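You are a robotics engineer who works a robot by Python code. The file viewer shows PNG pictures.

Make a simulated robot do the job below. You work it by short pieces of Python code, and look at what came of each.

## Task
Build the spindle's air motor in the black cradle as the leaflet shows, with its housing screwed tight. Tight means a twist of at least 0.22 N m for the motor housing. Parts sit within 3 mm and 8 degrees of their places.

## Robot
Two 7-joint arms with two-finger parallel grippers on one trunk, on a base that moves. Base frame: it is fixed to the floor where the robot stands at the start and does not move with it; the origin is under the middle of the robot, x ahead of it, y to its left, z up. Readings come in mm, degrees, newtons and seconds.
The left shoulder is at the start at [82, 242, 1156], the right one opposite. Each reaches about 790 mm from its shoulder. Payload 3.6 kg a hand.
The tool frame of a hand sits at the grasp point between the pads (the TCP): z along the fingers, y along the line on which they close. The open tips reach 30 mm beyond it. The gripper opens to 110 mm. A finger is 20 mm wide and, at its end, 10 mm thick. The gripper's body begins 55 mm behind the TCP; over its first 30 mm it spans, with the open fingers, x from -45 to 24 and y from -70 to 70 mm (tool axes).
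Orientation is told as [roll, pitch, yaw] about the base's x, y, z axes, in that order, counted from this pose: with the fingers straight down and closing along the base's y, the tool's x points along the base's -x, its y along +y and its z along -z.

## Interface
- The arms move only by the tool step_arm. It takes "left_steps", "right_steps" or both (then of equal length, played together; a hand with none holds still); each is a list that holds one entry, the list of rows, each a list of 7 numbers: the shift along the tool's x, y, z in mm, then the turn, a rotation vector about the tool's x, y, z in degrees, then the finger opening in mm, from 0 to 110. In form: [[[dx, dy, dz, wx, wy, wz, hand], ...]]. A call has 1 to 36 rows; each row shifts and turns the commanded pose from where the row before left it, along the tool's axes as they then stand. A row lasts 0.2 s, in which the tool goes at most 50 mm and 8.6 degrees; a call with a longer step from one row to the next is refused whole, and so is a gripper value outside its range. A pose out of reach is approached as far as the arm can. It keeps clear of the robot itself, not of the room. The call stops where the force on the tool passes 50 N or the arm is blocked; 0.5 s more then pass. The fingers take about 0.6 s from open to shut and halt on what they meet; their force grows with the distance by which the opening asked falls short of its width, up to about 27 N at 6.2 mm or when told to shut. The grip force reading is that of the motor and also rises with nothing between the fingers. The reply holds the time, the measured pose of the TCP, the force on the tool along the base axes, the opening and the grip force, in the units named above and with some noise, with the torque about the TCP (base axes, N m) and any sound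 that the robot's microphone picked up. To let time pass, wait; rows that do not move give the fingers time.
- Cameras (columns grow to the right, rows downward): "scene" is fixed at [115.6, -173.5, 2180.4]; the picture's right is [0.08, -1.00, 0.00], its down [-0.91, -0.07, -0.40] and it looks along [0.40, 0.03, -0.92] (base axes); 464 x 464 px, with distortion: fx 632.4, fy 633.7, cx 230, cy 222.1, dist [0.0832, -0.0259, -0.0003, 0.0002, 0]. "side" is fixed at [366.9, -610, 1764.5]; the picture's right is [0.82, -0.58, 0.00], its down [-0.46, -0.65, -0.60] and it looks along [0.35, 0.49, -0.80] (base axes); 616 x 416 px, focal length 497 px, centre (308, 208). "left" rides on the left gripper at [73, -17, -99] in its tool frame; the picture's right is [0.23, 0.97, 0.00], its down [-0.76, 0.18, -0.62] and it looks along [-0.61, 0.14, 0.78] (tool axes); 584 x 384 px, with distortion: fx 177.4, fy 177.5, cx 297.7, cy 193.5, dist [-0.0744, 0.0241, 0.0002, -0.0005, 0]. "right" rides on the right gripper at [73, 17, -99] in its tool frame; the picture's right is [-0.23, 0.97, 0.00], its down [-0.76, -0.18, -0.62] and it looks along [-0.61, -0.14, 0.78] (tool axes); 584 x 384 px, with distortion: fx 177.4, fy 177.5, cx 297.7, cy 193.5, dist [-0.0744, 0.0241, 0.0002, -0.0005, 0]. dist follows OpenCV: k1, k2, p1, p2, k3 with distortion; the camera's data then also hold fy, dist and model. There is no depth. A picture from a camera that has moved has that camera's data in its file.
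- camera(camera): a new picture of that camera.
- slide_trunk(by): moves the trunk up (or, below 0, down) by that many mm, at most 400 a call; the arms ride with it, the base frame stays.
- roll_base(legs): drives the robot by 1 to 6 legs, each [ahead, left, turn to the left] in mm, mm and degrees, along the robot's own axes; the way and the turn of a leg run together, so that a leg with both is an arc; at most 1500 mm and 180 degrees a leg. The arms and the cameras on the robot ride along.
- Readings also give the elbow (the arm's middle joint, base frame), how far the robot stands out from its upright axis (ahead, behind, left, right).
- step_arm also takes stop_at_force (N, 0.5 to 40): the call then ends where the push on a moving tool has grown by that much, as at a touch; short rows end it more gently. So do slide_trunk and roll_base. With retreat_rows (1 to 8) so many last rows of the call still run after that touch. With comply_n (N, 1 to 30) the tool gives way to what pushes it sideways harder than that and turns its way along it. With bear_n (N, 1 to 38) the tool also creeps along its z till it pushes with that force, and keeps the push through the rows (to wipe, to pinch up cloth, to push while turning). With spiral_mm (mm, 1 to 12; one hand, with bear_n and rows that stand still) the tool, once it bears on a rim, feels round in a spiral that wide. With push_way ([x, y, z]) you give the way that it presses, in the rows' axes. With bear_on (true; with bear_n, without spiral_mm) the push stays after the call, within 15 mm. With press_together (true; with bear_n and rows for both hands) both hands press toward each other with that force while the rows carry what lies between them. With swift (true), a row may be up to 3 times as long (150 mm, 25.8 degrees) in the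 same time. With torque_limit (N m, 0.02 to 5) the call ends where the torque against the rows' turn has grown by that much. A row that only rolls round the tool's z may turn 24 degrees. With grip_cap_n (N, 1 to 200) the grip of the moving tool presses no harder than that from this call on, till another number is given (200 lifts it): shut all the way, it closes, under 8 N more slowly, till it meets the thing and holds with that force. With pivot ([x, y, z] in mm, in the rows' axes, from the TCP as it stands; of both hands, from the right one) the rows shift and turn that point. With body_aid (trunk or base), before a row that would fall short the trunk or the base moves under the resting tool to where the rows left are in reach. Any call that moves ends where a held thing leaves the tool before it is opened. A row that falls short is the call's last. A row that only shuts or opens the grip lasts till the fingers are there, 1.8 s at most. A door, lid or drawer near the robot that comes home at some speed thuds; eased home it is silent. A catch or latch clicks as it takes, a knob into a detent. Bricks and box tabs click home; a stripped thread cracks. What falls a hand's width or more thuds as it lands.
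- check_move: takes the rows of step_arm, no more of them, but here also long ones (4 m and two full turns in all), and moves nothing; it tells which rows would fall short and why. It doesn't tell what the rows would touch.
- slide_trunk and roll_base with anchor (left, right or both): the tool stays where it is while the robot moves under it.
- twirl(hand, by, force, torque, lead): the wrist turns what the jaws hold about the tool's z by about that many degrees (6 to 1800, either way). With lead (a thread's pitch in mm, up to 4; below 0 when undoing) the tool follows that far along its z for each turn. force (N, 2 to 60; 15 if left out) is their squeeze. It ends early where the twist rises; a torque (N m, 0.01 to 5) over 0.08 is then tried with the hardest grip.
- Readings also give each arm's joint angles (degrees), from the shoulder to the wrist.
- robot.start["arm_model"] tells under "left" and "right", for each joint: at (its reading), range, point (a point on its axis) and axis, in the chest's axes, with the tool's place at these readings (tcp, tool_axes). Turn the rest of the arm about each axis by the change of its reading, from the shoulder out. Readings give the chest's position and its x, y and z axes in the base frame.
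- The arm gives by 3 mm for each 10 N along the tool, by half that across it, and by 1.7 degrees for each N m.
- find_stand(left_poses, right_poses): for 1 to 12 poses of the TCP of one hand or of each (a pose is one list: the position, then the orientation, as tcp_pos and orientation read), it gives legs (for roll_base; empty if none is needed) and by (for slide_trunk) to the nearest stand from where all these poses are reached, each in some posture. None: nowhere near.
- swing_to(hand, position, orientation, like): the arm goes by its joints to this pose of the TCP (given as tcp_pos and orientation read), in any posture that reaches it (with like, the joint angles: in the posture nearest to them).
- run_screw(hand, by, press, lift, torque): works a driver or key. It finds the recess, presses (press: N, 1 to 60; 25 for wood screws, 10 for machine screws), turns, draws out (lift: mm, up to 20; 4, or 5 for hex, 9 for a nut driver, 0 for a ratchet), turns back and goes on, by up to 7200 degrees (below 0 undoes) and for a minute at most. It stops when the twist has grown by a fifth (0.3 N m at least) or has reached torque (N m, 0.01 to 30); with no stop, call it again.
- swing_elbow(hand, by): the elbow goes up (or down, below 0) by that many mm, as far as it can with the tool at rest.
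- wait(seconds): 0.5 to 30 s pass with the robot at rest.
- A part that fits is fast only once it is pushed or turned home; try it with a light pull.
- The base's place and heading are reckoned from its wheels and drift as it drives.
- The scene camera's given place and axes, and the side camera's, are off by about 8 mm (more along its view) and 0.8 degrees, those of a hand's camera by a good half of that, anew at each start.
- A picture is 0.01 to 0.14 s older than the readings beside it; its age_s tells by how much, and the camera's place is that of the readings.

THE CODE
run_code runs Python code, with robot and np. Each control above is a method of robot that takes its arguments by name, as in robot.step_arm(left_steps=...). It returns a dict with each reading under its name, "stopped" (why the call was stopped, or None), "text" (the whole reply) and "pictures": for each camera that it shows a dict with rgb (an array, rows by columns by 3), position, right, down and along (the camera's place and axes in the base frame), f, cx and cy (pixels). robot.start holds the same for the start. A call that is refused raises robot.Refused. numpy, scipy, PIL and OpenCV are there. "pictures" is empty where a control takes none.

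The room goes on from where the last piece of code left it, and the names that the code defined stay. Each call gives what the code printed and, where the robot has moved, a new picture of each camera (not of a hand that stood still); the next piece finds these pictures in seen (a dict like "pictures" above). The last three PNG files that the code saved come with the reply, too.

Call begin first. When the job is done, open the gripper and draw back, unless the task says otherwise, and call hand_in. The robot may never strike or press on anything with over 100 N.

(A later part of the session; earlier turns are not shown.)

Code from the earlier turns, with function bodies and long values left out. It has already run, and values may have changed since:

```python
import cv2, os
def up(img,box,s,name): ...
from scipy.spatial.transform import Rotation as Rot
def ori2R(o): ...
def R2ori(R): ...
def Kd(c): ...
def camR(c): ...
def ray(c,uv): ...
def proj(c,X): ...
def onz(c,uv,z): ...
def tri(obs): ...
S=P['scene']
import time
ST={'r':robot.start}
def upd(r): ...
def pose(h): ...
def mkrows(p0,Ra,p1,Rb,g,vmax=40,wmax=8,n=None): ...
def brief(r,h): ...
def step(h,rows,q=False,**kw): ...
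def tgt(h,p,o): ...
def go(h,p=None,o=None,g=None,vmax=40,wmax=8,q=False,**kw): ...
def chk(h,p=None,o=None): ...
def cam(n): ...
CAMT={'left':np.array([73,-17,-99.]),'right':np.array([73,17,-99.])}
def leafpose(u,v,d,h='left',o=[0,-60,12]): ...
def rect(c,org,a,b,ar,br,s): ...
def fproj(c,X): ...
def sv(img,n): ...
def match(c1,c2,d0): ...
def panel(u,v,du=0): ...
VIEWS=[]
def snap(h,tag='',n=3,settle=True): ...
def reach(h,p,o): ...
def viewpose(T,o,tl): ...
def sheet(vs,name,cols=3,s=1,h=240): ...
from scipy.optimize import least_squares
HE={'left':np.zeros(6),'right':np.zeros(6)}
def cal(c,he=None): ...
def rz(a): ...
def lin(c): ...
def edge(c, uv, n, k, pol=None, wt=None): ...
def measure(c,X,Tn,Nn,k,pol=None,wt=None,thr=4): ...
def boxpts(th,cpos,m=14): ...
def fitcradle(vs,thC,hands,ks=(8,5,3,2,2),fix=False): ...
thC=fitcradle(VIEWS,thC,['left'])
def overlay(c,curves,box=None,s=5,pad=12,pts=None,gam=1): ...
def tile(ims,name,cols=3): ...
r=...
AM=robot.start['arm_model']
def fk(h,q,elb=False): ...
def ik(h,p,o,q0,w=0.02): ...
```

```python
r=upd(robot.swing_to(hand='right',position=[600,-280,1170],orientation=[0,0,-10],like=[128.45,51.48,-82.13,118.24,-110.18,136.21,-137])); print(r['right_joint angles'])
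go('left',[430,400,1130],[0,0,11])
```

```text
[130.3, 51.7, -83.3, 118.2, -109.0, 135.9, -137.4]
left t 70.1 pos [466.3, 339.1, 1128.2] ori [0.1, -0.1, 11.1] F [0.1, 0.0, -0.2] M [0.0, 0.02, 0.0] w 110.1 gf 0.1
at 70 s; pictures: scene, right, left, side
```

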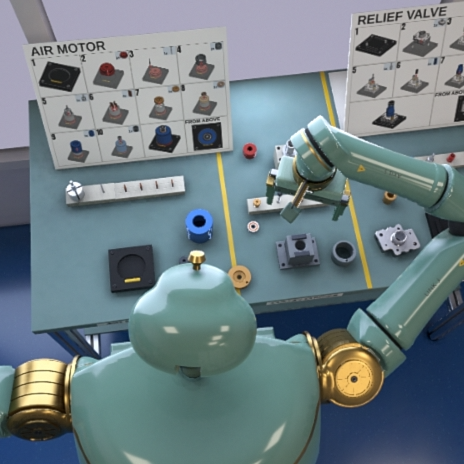

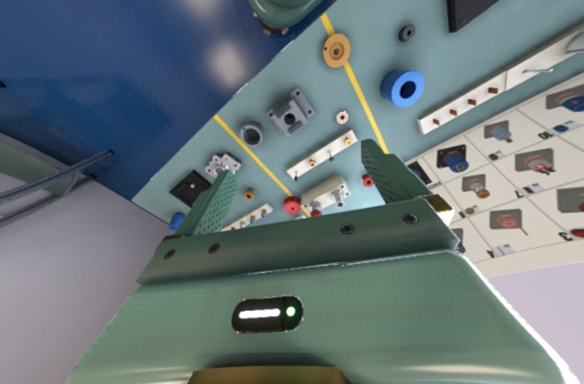

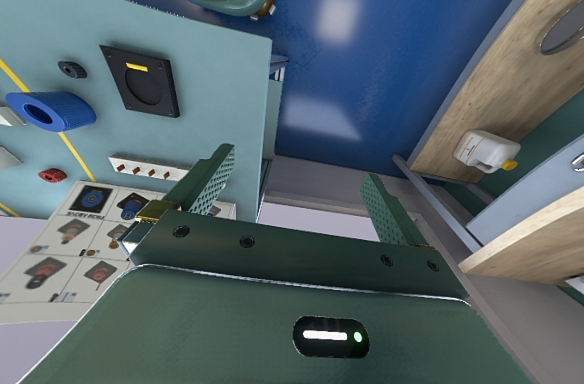

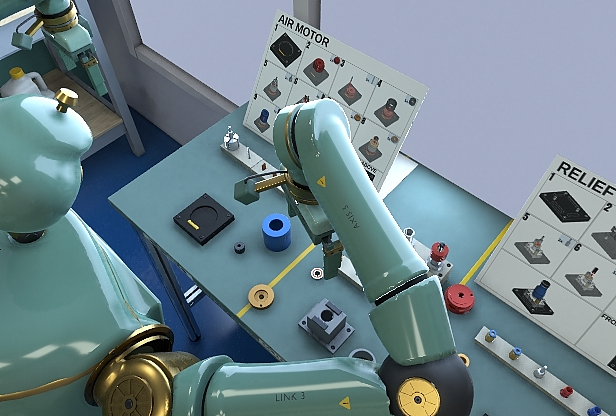

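```python
print(ST['r']['text'])
go('right',[600,30,1060],[0,0,11])
CR=np.array([547,59,867.]); n0=len(VIEWS)
plan=[([0,0,11],[35,0,90]),([0,0,41],[35,0,90]),([0,-20,11],[30,0,90]),([20,0,11],[30,0,110]),([-20,0,11],[30,0,110]),([0,15,11],[30,0,100]),([0,0,-19],[35,0,90]),([0,0,-49],[35,0,90]),([0,0,-79],[35,0,90]),([0,0,-109],[35,0,90]),([0,0,-139],[35,0,90]),([0,0,-169],[35,0,90]),([0,0,-109],[20,0,70]),([0,-20,-64],[25,0,100]),([0,0,-34],[20,0,70]),([0,0,11],[20,0,70]),([0,0,11],[20,-60,150]),([0,0,11],[20,70,150])]
for o,tl in plan:
    p=viewpose(CR,o,tl); ok,t=reach('right',p,o)
    if not ok: print(o,t); continue
    r=go('right',p,o,q=True)
    if r['stopped']: print(r['stopped']);break
    snap('right','cr'); print(o,p,ST['r']['right_joint angles'])
RV=VIEWS[n0:]
sheet(RV,'a.png')
```

```text
time_s: 70.1
left_tcp_pos: [466.3, 339.1, 1128.2]
left_orientation: [0.1, -0.1, 11.1]
left_wrist_force: [0.1, 0.0, -0.2]
left_moment: [0.0, 0.02, 0.0]
left_gripper_width: 110.1
left_grip_force: 0.1
left_joint angles: [168.7, 80.7, -131.5, 115.9, 165.0, -141.1, 89.5]
left_elbow: [207.2, 422.4, 1212.0]
left hand out of reach, approached as far as the arm can: row 6 (row 6: joint 1, 5 at its end (1 is at the shoulder); short by 36.0 mm and 0.0 degrees)
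right_tcp_pos: [600.1, -280.1, 1171.2]
right_orientation: [-0.1, 0.3, -9.9]
right_wrist_force: [-0.1, 0.8, -0.6]
right_moment: [0.02, 0.01, 0.0]
right_gripper_width: 109.9
right_grip_force: 0.0
right_joint angles: [130.1, 51.8, -83.2, 118.3, -109.0, 135.8, -137.4]
right_elbow: [545.6, -545.9, 1261.4]
left joints allow a turn about the tool's z of: [260.0, -80.0]
trunk travel left (down, up): [-272.0, 491.0]
robot x, y, heading: [194.2, -140.8, 11.1]
stands out: [429.0, 322.0, 615.0, 534.0]
chest position: [254.2, -127.0, 1156.1]
chest axes: [[0.9653, 0.1919, -0.1773], [-0.1949, 0.9808, 0.0002], [0.1739, 0.0344, 0.9842]]
right t 72.4 pos [600.9, 31.4, 1059.2] ori [-0.4, 0.0, 10.9] F [-0.2, -0.3, 0.2] M [0.02, -0.01, 0.0] w 109.9 gf 0.0  
[0, 0, 11] [581.36  65.68 957.  ] [102.5, -9.3, -92.9, 80.0, -120.6, 105.2, -123.6]
[0, 0, 41] [573.41  81.96 957.  ] [103.1, -12.9, -95.3, 75.3, -117.6, 102.4, -153.9]
[0, -20, 11] [544.46  58.51 961.83] [105.8, -10.5, -96.9, 98.3, -138.4, 106.4, -103.4]
[20, 0, 11] [583.63  27.79 970.37] [91.4, 9.3, -82.1, 101.2, -125.4, 93.4, -116.6]
[-20, 0, 11] right hand would fall short: row 5 (row 5: joint 2 at its end (1 is at the shoulder); short by 13.0 mm and 7.0 degrees; no clear posture reaches the last pose from here; it does with the base 71.0 mm ahead and 71.0 to the left; it does with the tool turned by [15.0, 3.0, 0.0] degrees about the base axes; with body_aid the robot looks for a place from which the rows are in reach)
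[0, 15, 11] [600.85  69.47 955.83] [100.0, -13.3, -92.9, 59.6, -111.0, 112.0, -143.5]
[0, 0, -19] [580.09  47.61 957.  ] [99.3, -5.7, -90.7, 84.5, -125.6, 108.5, -94.8]
[0, 0, -49] [569.96  32.59 957.  ] [96.8, -3.5, -88.0, 89.5, -130.2, 112.6, -63.3]
[0, 0, -79] [553.68  24.64 957.  ] [92.4, -2.7, -84.4, 94.8, -137.4, 118.9, -33.6]
[0, 0, -109] [535.61  25.91 957.  ] [89.6, -3.8, -82.0, 96.7, -142.5, 123.7, -3.7]
[0, 0, -139] [520.59  36.04 957.  ] [88.6, -6.8, -82.2, 96.2, -144.5, 124.9, 27.8]
[0, 0, -169] [512.64  52.32 957.  ] [90.3, -9.9, -83.2, 92.4, -141.2, 122.5, 59.0]
[0, 0, -109] [540.49  40.09 937.  ] [96.3, -5.6, -92.0, 92.3, -128.2, 107.3, 3.8]
[0, -20, -64] [542.31  68.63 969.52] [104.5, -23.4, -95.9, 70.4, -134.4, 130.1, -58.4]
[0, 0, -34] [563.58  47.82 937.  ] [94.8, -7.0, -89.4, 85.9, -131.6, 111.3, -78.4]
[0, 0, 11] [566.63  62.82 937.  ] [98.6, -9.1, -94.0, 82.4, -123.7, 104.2, -120.9]
[0, 0, 11] [ 555.18  121.71 1017.  ] [108.9, -21.9, -88.9, 64.0, -118.3, 111.9, -130.2]
[0, 0, 11] [ 579.99   -5.9  1017.  ] [106.9, 4.1, -87.8, 96.8, -119.2, 111.6, -123.1]
at 104 s; pictures: scene, right, side, a.png
```

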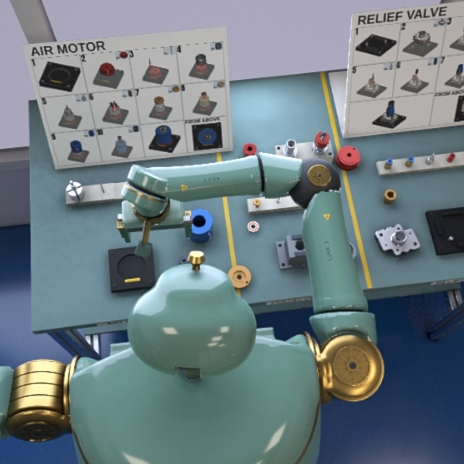

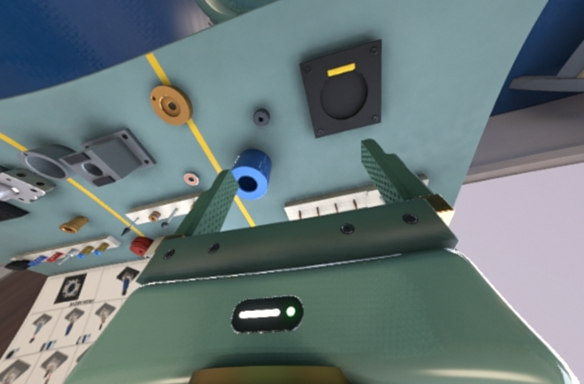

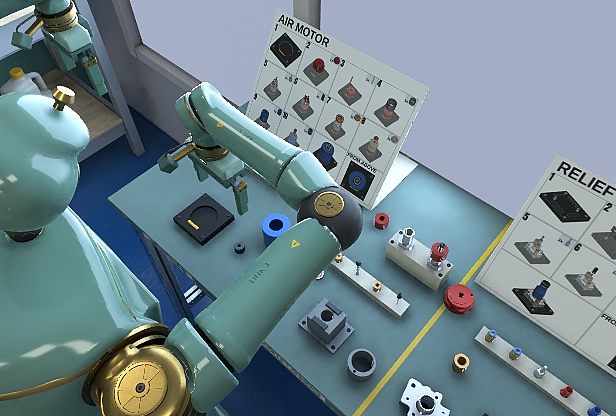

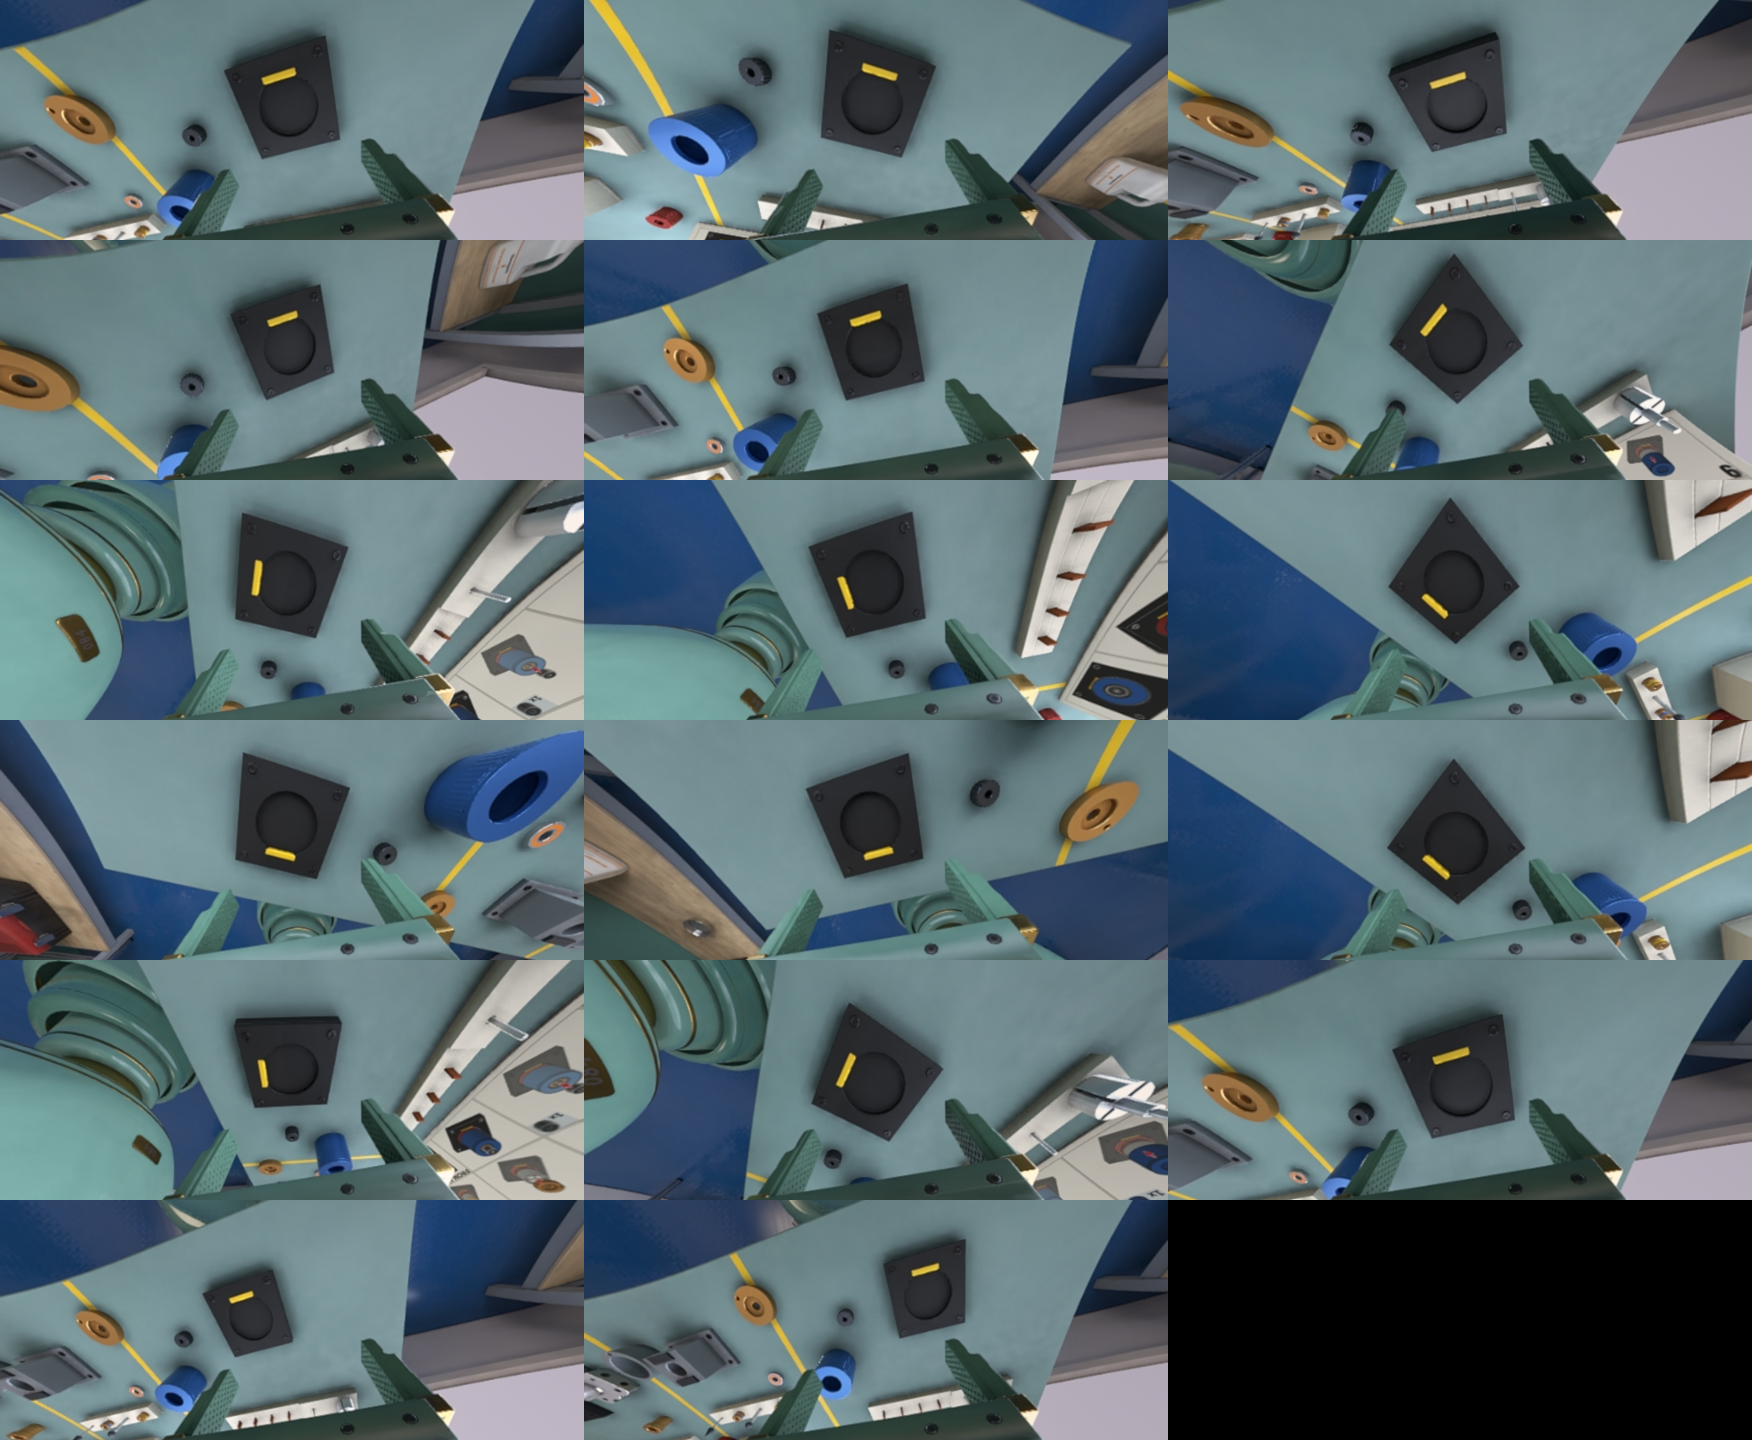

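```python
thCL0=thC.copy()
thR=fitcradle(RV,thC.copy(),['right'],ks=(10,6,4,3,2,2))
for i,v in enumerate(RV):
    c=cal(v); X,T,N=boxpts(thR,c['position']); q,n,ok=measure(c,X,T,N,3,pol=1)
    e=((q-fproj(c,X))*n).sum(1).reshape(4,-1)
    print(i,np.median(e,1),e.std(1),(X[::14,2]<thR[2]-1).astype(int))
def camtool(h):
    v=[x for x in VIEWS if x['hand']==h][0]; c=cal(v)
    return v['tR'].T@(c['position']-v['tp']), v['tR'].T@camR(c), v['tR'].T@(v['npos']-v['tp'])
print(camtool('left'),camtool('right'))
```

```text
10 [546.16  58.93 864.01  13.04  96.55  96.08  13.45] [array([ 0.8 ,  0.95, -2.43, -0.22,  0.63, -0.02])] 1.1799064999314965
6 [546.14  58.95 864.03  13.14  96.58  96.04  13.4 ] [array([ 0.7 ,  0.77, -2.5 , -0.28,  0.67, -0.05])] 1.1375287718491343
4 [546.21  58.97 864.02  12.97  96.41  95.99  13.71] [array([ 0.89,  0.88, -2.34, -0.23,  0.55,  0.09])] 0.9897186896963308
3 [546.29  58.99 864.06  12.97  96.08  95.87  14.17] [array([ 1.07,  1.41, -1.92, -0.04,  0.51,  0.07])] 0.7229759986876857
2 [546.3   59.   864.08  13.    95.98  95.82  14.32] [array([ 1.04,  1.51, -1.81,  0.01,  0.53,  0.04])] 0.6688557135485105
2 [546.31  59.   864.09  12.99  95.97  95.82  14.34] [array([ 1.02,  1.5 , -1.81,  0.01,  0.53,  0.04])] 0.6660429030155905
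[0.47, 0.38, 0.18, 0.67, 0.43, 1.05, 1.08, 0.32, 1.08, 0.37, 0.19, 0.28, 0.84, 1.28, 0.41, 0.23, 0.18]
0 [ 0.33 -0.55 -0.42  0.26] [0.09 1.78 0.15 0.08] [0 0 0 0]
1 [ 0.58 -0.11  0.3   0.1 ] [0.08 1.44 0.07 0.12] [0 0 0 0]
2 [-0.18  0.04 -0.15 -0.2 ] [0.07 0.09 0.12 0.07] [0 1 0 0]
3 [-0.84  1.09  0.03 -0.31] [0.08 0.32 0.05 0.14] [0 0 0 1]
4 [ 0.19 -0.4  -0.49  0.5 ] [0.07 0.13 0.12 0.08] [0 0 0 0]
5 [-1.42  1.28  0.2  -0.76] [0.09 0.25 0.11 0.09] [0 0 0 0]
6 [ 0.22 -0.02  1.96 -0.89] [0.05 0.1  0.09 0.1 ] [0 0 0 0]
7 [ 0.26 -0.42 -0.32  0.07] [0.06 0.1  0.1  0.1 ] [0 0 0 0]
8 [-0.69  0.56 -1.51  1.23] [0.1  0.08 0.09 0.14] [0 0 0 0]
9 [ 0.01 -0.18  0.5  -0.48] [0.1  0.11 0.11 0.06] [0 0 0 0]
10 [ 0.26 -0.16  0.03  0.14] [0.07 0.09 0.05 0.07] [0 0 0 0]
11 [-0.47  0.16 -0.19  0.12] [0.09 0.09 0.09 0.07] [0 0 0 0]
12 [ 1.22 -0.92 -0.05  0.59] [0.16 0.11 0.11 0.06] [0 0 1 0]
13 [-1.76  1.88  0.06 -0.53] [0.05 0.26 0.12 0.11] [0 0 1 0]
14 [ 0.21  0.11  0.71 -0.16] [0.11 0.21 0.1  0.12] [0 1 0 0]
15 [-0.05  3.25 -0.03  0.27] [0.1  0.98 0.08 0.05] [0 1 1 0]
16 [-0.06  3.25  0.17  0.11] [0.07 1.18 0.11 0.06] [0 1 0 1]
(array([  71.94,  -20.92, -100.54]), array([[ 0.23, -0.77, -0.6 ],
       [ 0.97,  0.19,  0.14],
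       [ 0.  , -0.62,  0.79]]), array([  73.11,  -18.36, -100.06])) (array([  72.84,   17.37, -100.43]), array([[-0.22, -0.76, -0.61],
       [ 0.97, -0.18, -0.13],
       [-0.01, -0.62,  0.78]]), array([ 73.12,  16.39, -98.07]))
at 104 s; pictures: none, as the robot has not moved
```

```python
for v in VIEWS:
    Rm=v['tR'].T@v['nR']; v0=[x for x in VIEWS if x['hand']==v['hand']][0]; Rm0=v0['tR'].T@v0['nR']
    print(v['hand'],v['tR'].T@(v['npos']-v['tp']),np.degrees(Rot.from_matrix(Rm0.T@Rm).as_rotvec()))
```

```text
left [  73.11  -18.36 -100.06] [-0. -0.  0.]
left [ 75.18 -18.16 -99.73] [ 0.   -0.06  0.01]
left [  72.09  -18.68 -100.03] [0.03 0.15 0.16]
left [ 73.99 -17.62 -99.32] [ 0.14 -0.03 -0.04]
left [  72.51  -18.57 -100.26] [-0.28  0.19  0.01]
left [ 72.79 -17.33 -99.78] [ 0.   -0.11 -0.07]
left [  73.3   -16.38 -100.59] [ 0.08 -0.12  0.14]
left [  72.62  -16.55 -100.19] [ 0.06  0.1  -0.03]
left [  72.66  -18.38 -100.38] [ 0.02 -0.09  0.07]
left [ 73.27 -17.1  -99.99] [ 0.03  0.05 -0.02]
left [ 72.96 -17.22 -99.13] [ 0.08  0.05 -0.02]
left [ 72.23 -16.45 -99.05] [ 0.09 -0.13 -0.07]
left [ 70.54 -15.68 -98.36] [-0.05  0.02 -0.08]
left [ 70.93 -17.31 -99.99] [-0.05 -0.1   0.06]
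left [  73.87  -17.38 -101.86] [ 0.03  0.07 -0.02]
right [ 73.12  16.39 -98.07] [ 0. -0. -0.]
right [ 73.22  16.16 -99.66] [-0.03  0.04 -0.07]
right [ 74.8   16.67 -96.4 ] [-0.08  0.08 -0.07]
right [ 73.04  16.33 -97.98] [ 0.    0.03 -0.06]
right [ 71.66  15.32 -98.57] [-0.05  0.   -0.21]
right [ 74.36  16.45 -96.6 ] [-0.14  0.07 -0.01]
right [ 74.8  16.3 -99. ] [-0.02  0.13 -0.08]
right [ 71.52  17.35 -99.51] [0.06 0.06 0.07]
right [ 71.62  18.1  -97.73] [-0.04 -0.08 -0.13]
right [ 72.25  17.14 -98.43] [-0.06  0.09 -0.08]
right [ 73.48  18.39 -98.68] [ 0.1   0.11 -0.21]
right [ 72.71  17.17 -98.92] [-0.12 -0.02 -0.02]
right [ 73.12  17.74 -99.39] [-0.14  0.2  -0.05]
right [ 75.19  15.59 -97.15] [-0.14  0.05  0.02]
right [ 75.18  18.54 -99.47] [ 0.06  0.08 -0.1 ]
right [  73.79   16.23 -100.56] [ 0.02  0.04 -0.12]
right [ 73.16  17.35 -98.08] [-0.03  0.02 -0.11]
at 104 s; pictures: none, as the robot has not moved
```

```python
def orth(R): U,_,Vt=np.linalg.svd(R); return U@Vt
MR={h:Rot.from_matrix([orth(v['tR'].T@v['nR']) for v in VIEWS if v['hand']==h]).mean().as_matrix() for h in ('left','right')}
def mix(v,al):
    d=dict(v); p=v['tp']+v['tR']@CAMT[v['hand']]; R=v['tR']@MR[v['hand']]
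    d['npos']=(1-al)*v['npos']+al*p; d['nR']=orth((1-al)*v['nR']+al*R); return d
HE0={k:v.copy() for k,v in HE.items()}
for al in (0,0.5,1):
    for h,vs,th in (('left',VIEWS[:15],thC),('right',RV,thR)):
        print('alpha',al,h); fitcradle([mix(v,al) for v in vs],th.copy(),[h],ks=(3,2))
```

```text
alpha 0 left
3 [547.46  58.9  867.77  13.32  96.14  95.83  13.37] [array([-2.73,  0.45, -0.29,  0.46,  0.01, -0.46])] 0.6576757358087835
2 [547.47  58.92 867.8   13.28  95.99  95.75  13.47] [array([-2.75,  0.79,  0.03,  0.59,  0.01, -0.43])] 0.5528198423378228
[0.29, 0.58, 0.87, 0.42, 0.82, 0.49, 0.81, 0.72, 0.66, 0.42, 0.2, 0.59, 0.3, 0.19, 0.26]
alpha 0 right
3 [546.3   59.   864.07  13.01  96.    95.83  14.25] [array([ 1.05,  1.51, -1.81,  0.01,  0.53,  0.03])] 0.6779329827581251
2 [546.31  59.   864.08  12.99  95.98  95.82  14.33] [array([ 1.04,  1.51, -1.81,  0.01,  0.53,  0.04])] 0.6690714770857802
[0.47, 0.38, 0.17, 0.66, 0.43, 1.05, 1.08, 0.32, 1.08, 0.37, 0.19, 0.28, 0.84, 1.29, 0.41, 0.23, 0.18]
alpha 0.5 left
3 [547.05  59.31 867.34  12.78  95.85  95.6   16.04] [array([-2.53, -1.7 , -1.11, -0.05, -0.29,  0.02])] 0.46167525500755435
2 [547.06  59.33 867.37  12.68  95.79  95.55  16.11] [array([-2.53, -1.56, -0.99,  0.  , -0.32,  0.09])] 0.3905939983436033
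[0.4, 0.16, 0.19, 0.34, 0.4, 0.53, 0.66, 0.23, 0.47, 0.33, 0.28, 0.29, 0.56, 0.21, 0.4]
alpha 0.5 right
3 [546.36  59.39 866.04  13.12  96.18  96.13  15.47] [array([ 1.46,  2.11, -4.03, -0.16,  0.54, -0.11])] 0.4833426946240458
2 [546.38  59.39 866.09  13.1   96.17  96.12  15.6 ] [array([ 1.42,  2.02, -4.12, -0.19,  0.54, -0.09])] 0.47948772915053745
[0.33, 0.37, 0.16, 0.76, 0.25, 0.7, 0.66, 0.28, 0.82, 0.44, 0.21, 0.26, 0.33, 0.53, 0.73, 0.14, 0.2]
alpha 1 left
3 [546.84  59.62 867.54  12.06  95.81  95.74  17.45] [array([-2.01, -2.71, -2.56, -0.46, -0.75,  0.58])] 0.5635527316890047
2 [546.85  59.66 867.56  11.99  95.72  95.68  17.73] [array([-2.01, -2.72, -2.52, -0.45, -0.77,  0.63])] 0.5166643529650325
[0.65, 0.87, 0.57, 0.23, 0.32, 0.47, 0.51, 0.45, 0.55, 0.39, 0.47, 0.21, 0.85, 0.26, 0.48]
alpha 1 right
3 [546.42  59.75 867.7   13.16  96.84  96.63  16.62] [array([ 0.91,  1.23, -6.99, -0.72,  0.7 , -0.03])] 0.7338354772109726
2 [546.44  59.77 867.66  13.08  96.75  96.6   16.68] [array([ 1.01,  1.3 , -6.86, -0.69,  0.64,  0.04])] 0.6874621153050647
[0.21, 0.78, 0.4, 0.88, 0.89, 0.49, 0.86, 0.77, 0.47, 0.81, 0.46, 0.35, 0.32, 0.46, 1.53, 0.46, 0.16]
at 104 s; pictures: none, as the robot has not moved
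```

```python
def T4(p,R): T=np.eye(4);T[:3,:3]=R;T[:3,3]=p;return T
planR=[x for x in plan if x[0]!=[-20,0,11]]
Ts=[T4(RV[0]['tp'],RV[0]['tR'])]
for k in range(1,len(RV)):
    o,tl=planR[k]; Ts.append(Ts[-1]@np.linalg.inv(T4(RV[k-1]['tp'],RV[k-1]['tR']))@T4(viewpose(CR,o,tl),ori2R(o)))
for T,v in zip(Ts,RV):
    m=mix(v,0.5); pm=m['npos']-v['tR']@CAMT['right']
    print(T[:3,3]-v['tp'],T[:3,3]-pm,np.degrees(Rot.from_matrix(T[:3,:3]@v['tR'].T).as_rotvec()))
```

```text
[0. 0. 0.] [-0.    0.31  0.47] [0. 0. 0.]
[-0.89 -0.84  1.6 ] [-1.08 -0.45  1.27] [-0.13  0.15 -0.2 ]
[-3.1   0.19  0.17] [-2.73  0.42  1.7 ] [-0.43  0.2  -0.1 ]
[-1.8   1.37  1.33] [-1.8   1.51  1.92] [-0.17 -0.06  0.1 ]
[-1.3   0.12 -0.75] [-2.05  0.84 -0.37] [-0.21  0.14  0.2 ]
[-2.03  1.36  0.78] [-1.3   1.4   1.98] [-0.21  0.14 -0.3 ]
[-4.24  0.41  1.16] [-3.39 -0.05  1.16] [-0.21  0.14  0.1 ]
[-1.65  0.12  2.63] [-1.96  0.81  2.38] [-0.29  0.02 -0.2 ]
[-2.34  1.29  0.03] [-2.63  2.12  0.67] [-0.32 -0.08 -0.1 ]
[-1.93  0.64  2.45] [-1.69  0.94  2.73] [-0.29  0.35 -0.  ]
[-1.57 -0.33  1.31] [-1.93  0.31  1.47] [-0.   -0.11  0.2 ]
[-2.8   0.86  2.77] [-2.83  1.02  2.81] [-0.16  0.05 -0.1 ]
[-2.41  1.68  2.3 ] [-2.69  1.41  2.14] [-0.52 -0.12  0.4 ]
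[-3.12  0.05  0.63] [-1.82  0.03  1.56] [-0.16 -0.12  0.1 ]
[-4.3   2.26  2.5 ] [-3.09  1.71  2.27] [ 0.04 -0.08  0.1 ]
[-3.14  0.8   2.62] [-2.83  1.25  1.84] [ 0.23 -0.04  0.1 ]
[-2.53  1.55  0.81] [-2.42  1.39  1.27] [-0.16 -0.12  0.1 ]
at 104 s; pictures: none, as the robot has not moved
```

```python
def fromT(v,T):
    d=dict(v); d['npos']=T[:3,3]+T[:3,:3]@CAMT[v['hand']]; d['nR']=T[:3,:3]@MR[v['hand']]; return d
fitcradle([fromT(v,T) for v,T in zip(RV,Ts)],thR.copy(),['right'],ks=(5,3,2))
def m3(v,T):
    a=mix(v,.5);b=fromT(v,T); b['npos']=b['npos']-np.array([-2.1,0.9,1.6]); a['npos']=(a['npos']+b['npos'])/2; a['nR']=orth(a['nR']+b['nR']); return a
fitcradle([m3(v,T) for v,T in zip(RV,Ts)],thR.copy(),['right'],ks=(5,3,2))
```

```text
5 [544.23  59.73 867.84  12.61  96.71  96.56  17.56] [array([ 4.55,  1.67, -5.16, -0.43, -0.32, -0.11])] 0.7025494270387201
3 [544.2   59.7  867.79  12.43  96.74  96.54  17.32] [array([ 4.84,  1.72, -5.03, -0.41, -0.47,  0.01])] 0.6524650187020479
2 [544.2   59.7  867.84  12.63  96.51  96.38  17.47] [array([ 4.6 ,  2.14, -4.57, -0.25, -0.33, -0.14])] 0.5912244756132087
[1.14, 0.4, 0.5, 0.3, 0.65, 0.91, 0.6, 0.35, 0.15, 0.43, 0.15, 0.35, 0.34, 0.52, 1.18, 0.3, 0.33]
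5 [546.24  59.07 865.91  12.82  96.79  96.53  15.86] [array([ 2.68,  1.43, -4.92, -0.45,  0.15, -0.03])] 0.8678709677957435
3 [546.26  59.09 865.91  12.76  96.55  96.38  16.01] [array([ 2.84,  1.64, -4.5 , -0.34,  0.09,  0.  ])] 0.6277788856431418
2 [546.26  59.08 865.9   12.82  96.33  96.23  16.05] [array([ 2.87,  2.11, -3.97, -0.16,  0.11, -0.06])] 0.4109578360183184
[0.81, 0.19, 0.24, 0.43, 0.39, 0.55, 0.29, 0.26, 0.41, 0.46, 0.12, 0.19, 0.29, 0.45, 0.76, 0.2, 0.21]
at 104 s; pictures: none, as the robot has not moved
```

```python
from scipy.sparse import lil_matrix
for v in VIEWS:
    if 'mixed' not in v:
        m=mix(v,.5); v['npos'],v['nR']=m['npos'],m['nR']; v['mixed']=1
_snap=snap
def snap(h,tag='',n=3,settle=True):
    v=_snap(h,tag,n,settle); m=mix(v,.5); v['npos'],v['nR']=m['npos'],m['nR']; v['mixed']=1; return v
def cal(c,he=None,dv=None):
    if 'hand' not in c: return c
    he=HE[c['hand']] if he is None else he
    dv=c.get('dv',np.zeros(6)) if dv is None else dv
    Rv=Rot.from_rotvec(np.radians(dv[3:])).as_matrix()
    R=Rv@c['nR']@Rot.from_rotvec(np.radians(he[3:6])).as_matrix(); lin(c); d=dict(c)
    d['position']=c['tp']+Rv@(c['npos']+c['nR']@he[:3]-c['tp'])+dv[:3]; d['right'],d['down'],d['along']=R.T
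    return d
# a feature: dict(X,T,N,pol|wt,thr,w)
def bundle(vs,model,th,free=None,hands=(),ks=(4,2.5,2),sv_=(0.55,0.1),prior=None,pv=True,verbose=True,sig=0.25):
    th=np.array(th,float); free=list(range(len(th))) if free is None else list(free); nf=len(free); nh=6*len(hands)
    sd=np.array([sv_[0]]*3+[sv_[1]]*3); th0=th.copy()
    for k in ks:
        M=[]
        for v in vs:
            c=cal(v); F=model(th,c['position'],v); ms=[]
            for f in F:
                q,n,ok=measure(c,f['X'],f['T'],f['N'],min(k,f.get('k',99)),f.get('pol'),f.get('wt'),f.get('thr',4))
                if 'vis' in f: ok&=f['vis']
                ms.append((q,n,ok,f.get('w',1)))
            M.append((v,c['position'],ms))
        def res(x,split=False):
            t=th.copy(); t[free]=x[:nf]; out=[]
            for i,(v,cp,ms) in enumerate(M):
                he=x[nf+6*hands.index(v['hand']):][:6] if v.get('hand') in hands else None
                dv=x[nf+nh+6*i:][:6] if pv else None
                c=cal(v,he,dv); F=model(t,cp,v)
                e=np.concatenate([((fproj(c,f['X'])-q)*n).sum(1)[ok]*w/sig for f,(q,n,ok,w) in zip(F,ms)]+[np.zeros(0)])
                if not split: e=np.sign(e)*np.sqrt(2*np.log1p(e*e/2))
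                out.append(e if split or not pv else np.r_[e,dv/sd])
            if split: return out
            if prior is not None: out.append(((t-th0)/np.array(prior))[free])
            return np.concatenate(out)
        x0=np.concatenate([th[free]]+[HE[h] for h in hands]+([v.get('dv',np.zeros(6)) for v in vs] if pv else []))
        r0=res(x0); Sp=np.zeros((len(r0),len(x0))); Sp[:,:nf+nh]=1; j=0
        if pv:
            for i,e in enumerate(res(x0,True)): Sp[j:j+len(e)+6,nf+nh+6*i:nf+nh+6*i+6]=1; j+=len(e)+6
        def jac(x):
            r=res(x); J=np.zeros_like(Sp); h=1e-4
            for a in range(nf+nh):
                y=x.copy(); y[a]+=h; J[:,a]=(res(y)-r)/h
            if pv:
                for a in range(6):
                    y=x.copy(); y[nf+nh+a::6]+=h; d=(res(y)-r)/h; J[:,nf+nh+a::6]=d[:,None]*Sp[:,nf+nh+a::6]
            return J
        s=least_squares(res,x0,jac=jac,max_nfev=25,x_scale='jac'); th[free]=s.x[:nf]
        for i,h in enumerate(hands): HE[h]=s.x[nf+6*i:][:6]
        if pv:
            for i,v in enumerate(vs): v['dv']=s.x[nf+nh+6*i:][:6]
    cov=np.linalg.pinv(s.jac.T@s.jac); er=np.sqrt(np.diag(cov))
    if verbose:
        print('th',th,'\n +-',er[:nf]); 
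        if hands: print([HE[h] for h in hands],er[nf:nf+nh])
        print('med|res| px',[(round(float(np.median(np.abs(e))*sig),2),len(e)) if len(e) else None for e in res(s.x,True)])
    return th
def seg(a,b,N,m=10,**kw):
    a=np.array(a,float);b=np.array(b,float);s=np.linspace(0,1,m)[:,None]
    return dict(X=a+(b-a)*s,T=np.tile((b-a)/np.linalg.norm(b-a),(m,1)),N=np.tile(np.array(N,float),(m,1)),**kw)
YEL=[.5,.5,-1]
def cradle(th,cp,v=None,bar=True):
    x,y,z,a,lx,ly,h=th[:7]; R=rz(a); o=np.array([x,y,z]); F=[]
    for ax,sg in ((0,1),(0,-1),(1,1),(1,-1)):
        n=R[:,ax]*sg; t=R[:,1-ax]; d=(lx,ly)[ax]/2; l=(lx,ly)[1-ax]/2*.88; c0=o+n*d
        side=(cp-np.array(thC[:3]))@(rz(thC[3])[:,ax]*sg)>48
        if side: c0=c0-[0,0,h]
        F.append(seg(c0-t*l,c0+t*l,n,12,pol=1,thr=7,w=0.35 if side else 1))
    if bar:
        x0,x1,hw,zb,y0=th[7:12]; cl=rz(thC[3]).T@(cp-thC[:3]); W=lambda a,b,c:o+R@np.array([a,b,c])
        wt=[-.4,-.4,.2]
        F.append(seg(W(x0,y0-hw*.8,zb if cl[0]>-33 else 0),W(x0,y0+hw*.8,zb if cl[0]>-33 else 0),-R[:,0],8,wt=wt))
        if cl[0]<-27: F.append(seg(W(x1,y0-hw*.8,zb),W(x1,y0+hw*.8,zb),R[:,0],8,wt=wt))
        for sg in (1,-1):
            zz=0 if cl[1]*sg>17 else zb
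            F.append(seg(W(x0*.7+x1*.3,y0+sg*hw,zz),W(x0*.3+x1*.7,y0+sg*hw,zz),sg*R[:,1],3,wt=wt))
    return F
HE['left']=np.array([-2.53,-1.56,-0.99,0,-0.32,0.09]);HE['right']=np.array([1.42,2.02,-4.12,-0.19,0.54,-0.09])
thC=np.array([546.8,59.3,867,12.9,96,96,16,-33,-27,17,1,0.])
t0=time.time()
thC=bundle(VIEWS,lambda t,c,v:cradle(t,c,v,False),thC,free=range(7),hands=('left','right'),ks=(4,2))
print(time.time()-t0)
def top(c,ctr,z,half=55,s=8,a=None):
    R=rz(thC[3] if a is None else a)
    return rect(cal(c),np.array([ctr[0],ctr[1],z]),-R[:,1],R[:,0],(-half,half),(-half,half),s)
def gam(im,g=.6): return (255*(im/255.)**g).astype(np.uint8)
tile([gam(top(VIEWS[i],thC,thC[2],s=6)) for i in (0,3,5,8,11,26)],'a.png')
```

```text
th [546.58  59.29 866.76  12.7   96.18  96.16  15.35 -33.   -27.    17.     1.     0.  ] 
 +- [0.14 0.14 0.61 0.21 0.38 0.38 0.42]
[array([-2.11, -0.47, -1.03,  0.37, -0.36,  0.02]), array([ 2.57,  3.22, -4.24, -0.01,  0.13,  0.09])] [0.43 0.65 0.88 0.09 0.16 0.17 0.4  0.62 0.89 0.09 0.16 0.17]
med|res| px [(0.07, 48), (0.08, 46), (0.06, 48), (0.05, 48), (0.04, 37), (0.07, 48), (0.04, 41), (0.09, 47), (0.09, 48), (0.08, 45), (0.06, 43), (0.08, 48), (0.03, 48), (0.04, 39), (0.07, 40), (0.06, 38), (0.05, 38), (0.04, 48), (0.04, 38), (0.06, 48), (0.06, 42), (0.04, 48), (0.05, 48), (0.05, 48), (0.08, 48), (0.04, 48), (0.06, 48), (0.04, 48), (0.06, 46), (0.05, 39), (0.04, 38), (0.05, 38)]
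42.567129373550415
at 104 s; pictures: a.png
```

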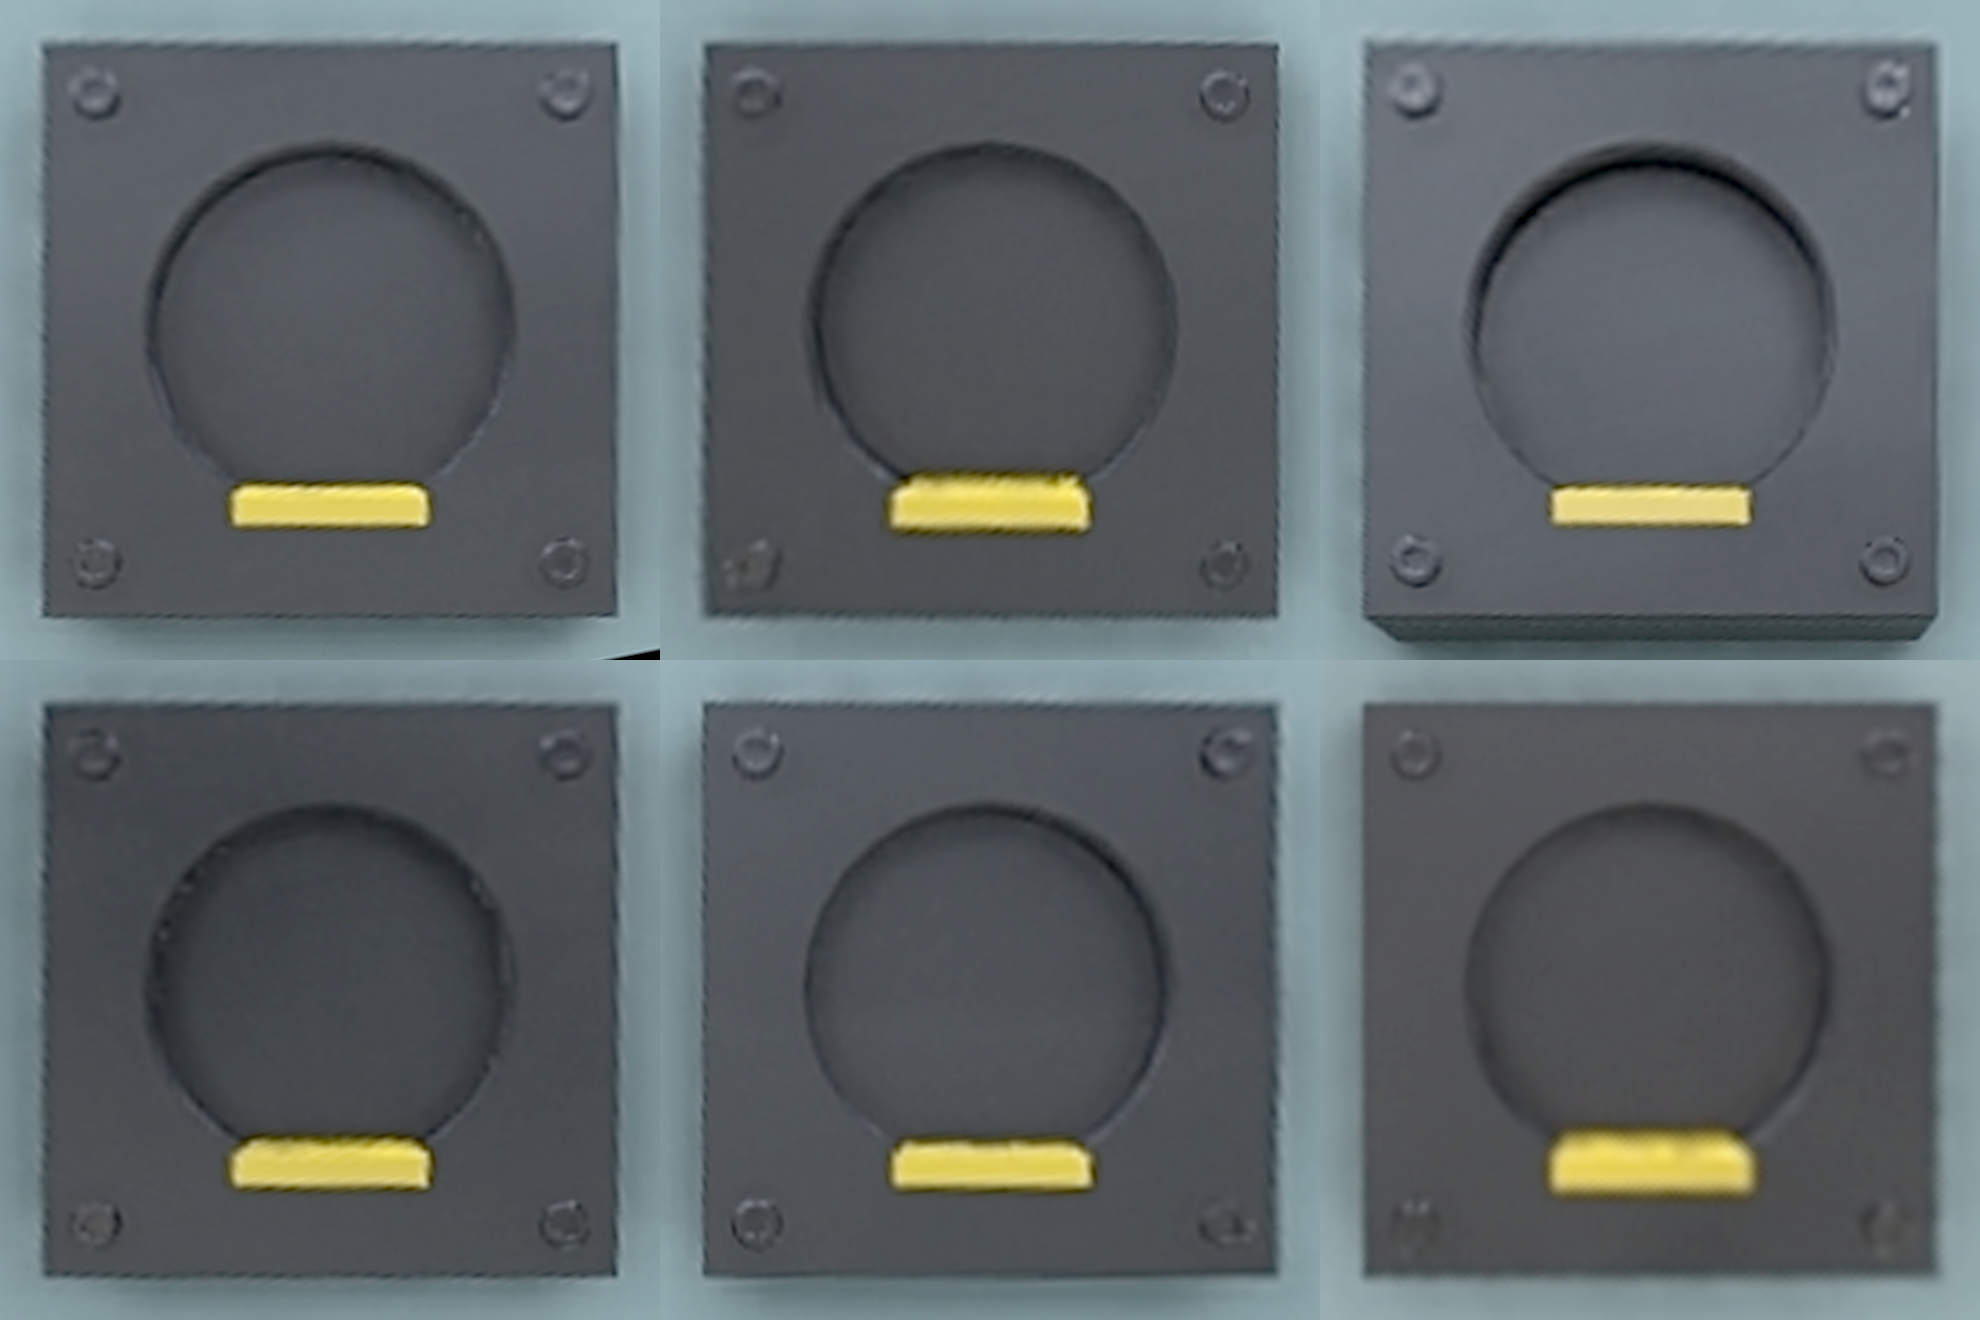

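```python
go('right',[600,-150,1040],[0,0,-10],q=True)
n0=len(VIEWS)
for p,o in [([620,-330,1010],[0,0,-10]),([760,-380,1030],[0,0,-30]),([830,-430,1030],[0,0,-30])]:
    ok,t=reach('right',p,o)
    if not ok: print(t); continue
    go('right',p,o); snap('right','ov')
ov=VIEWS[n0:]
tile([cv2.resize(v['rgb'][:230,40:540],None,fx=2.5,fy=2.5,interpolation=cv2.INTER_CUBIC) for v in ov],'a.png',1)
```

```text
right t 106.6 pos [620.7, -331.4, 1008.1] ori [0.2, 0.0, -10.1] F [-1.1, 1.1, 0.2] M [0.01, -0.01, 0.01] w 109.9 gf 0.0  
right t 108.4 pos [760.5, -380.7, 1029.7] ori [-0.2, 0.0, -30.0] F [-0.2, 0.2, -0.7] M [-0.01, -0.02, -0.03] w 109.9 gf 0.1  
right t 109.9 pos [830.8, -429.9, 1029.6] ori [0.1, 0.3, -30.0] F [0.3, -0.1, -0.2] M [0.02, -0.01, -0.05] w 109.9 gf 0.1
at 110 s; pictures: scene, right, side, a.png
```

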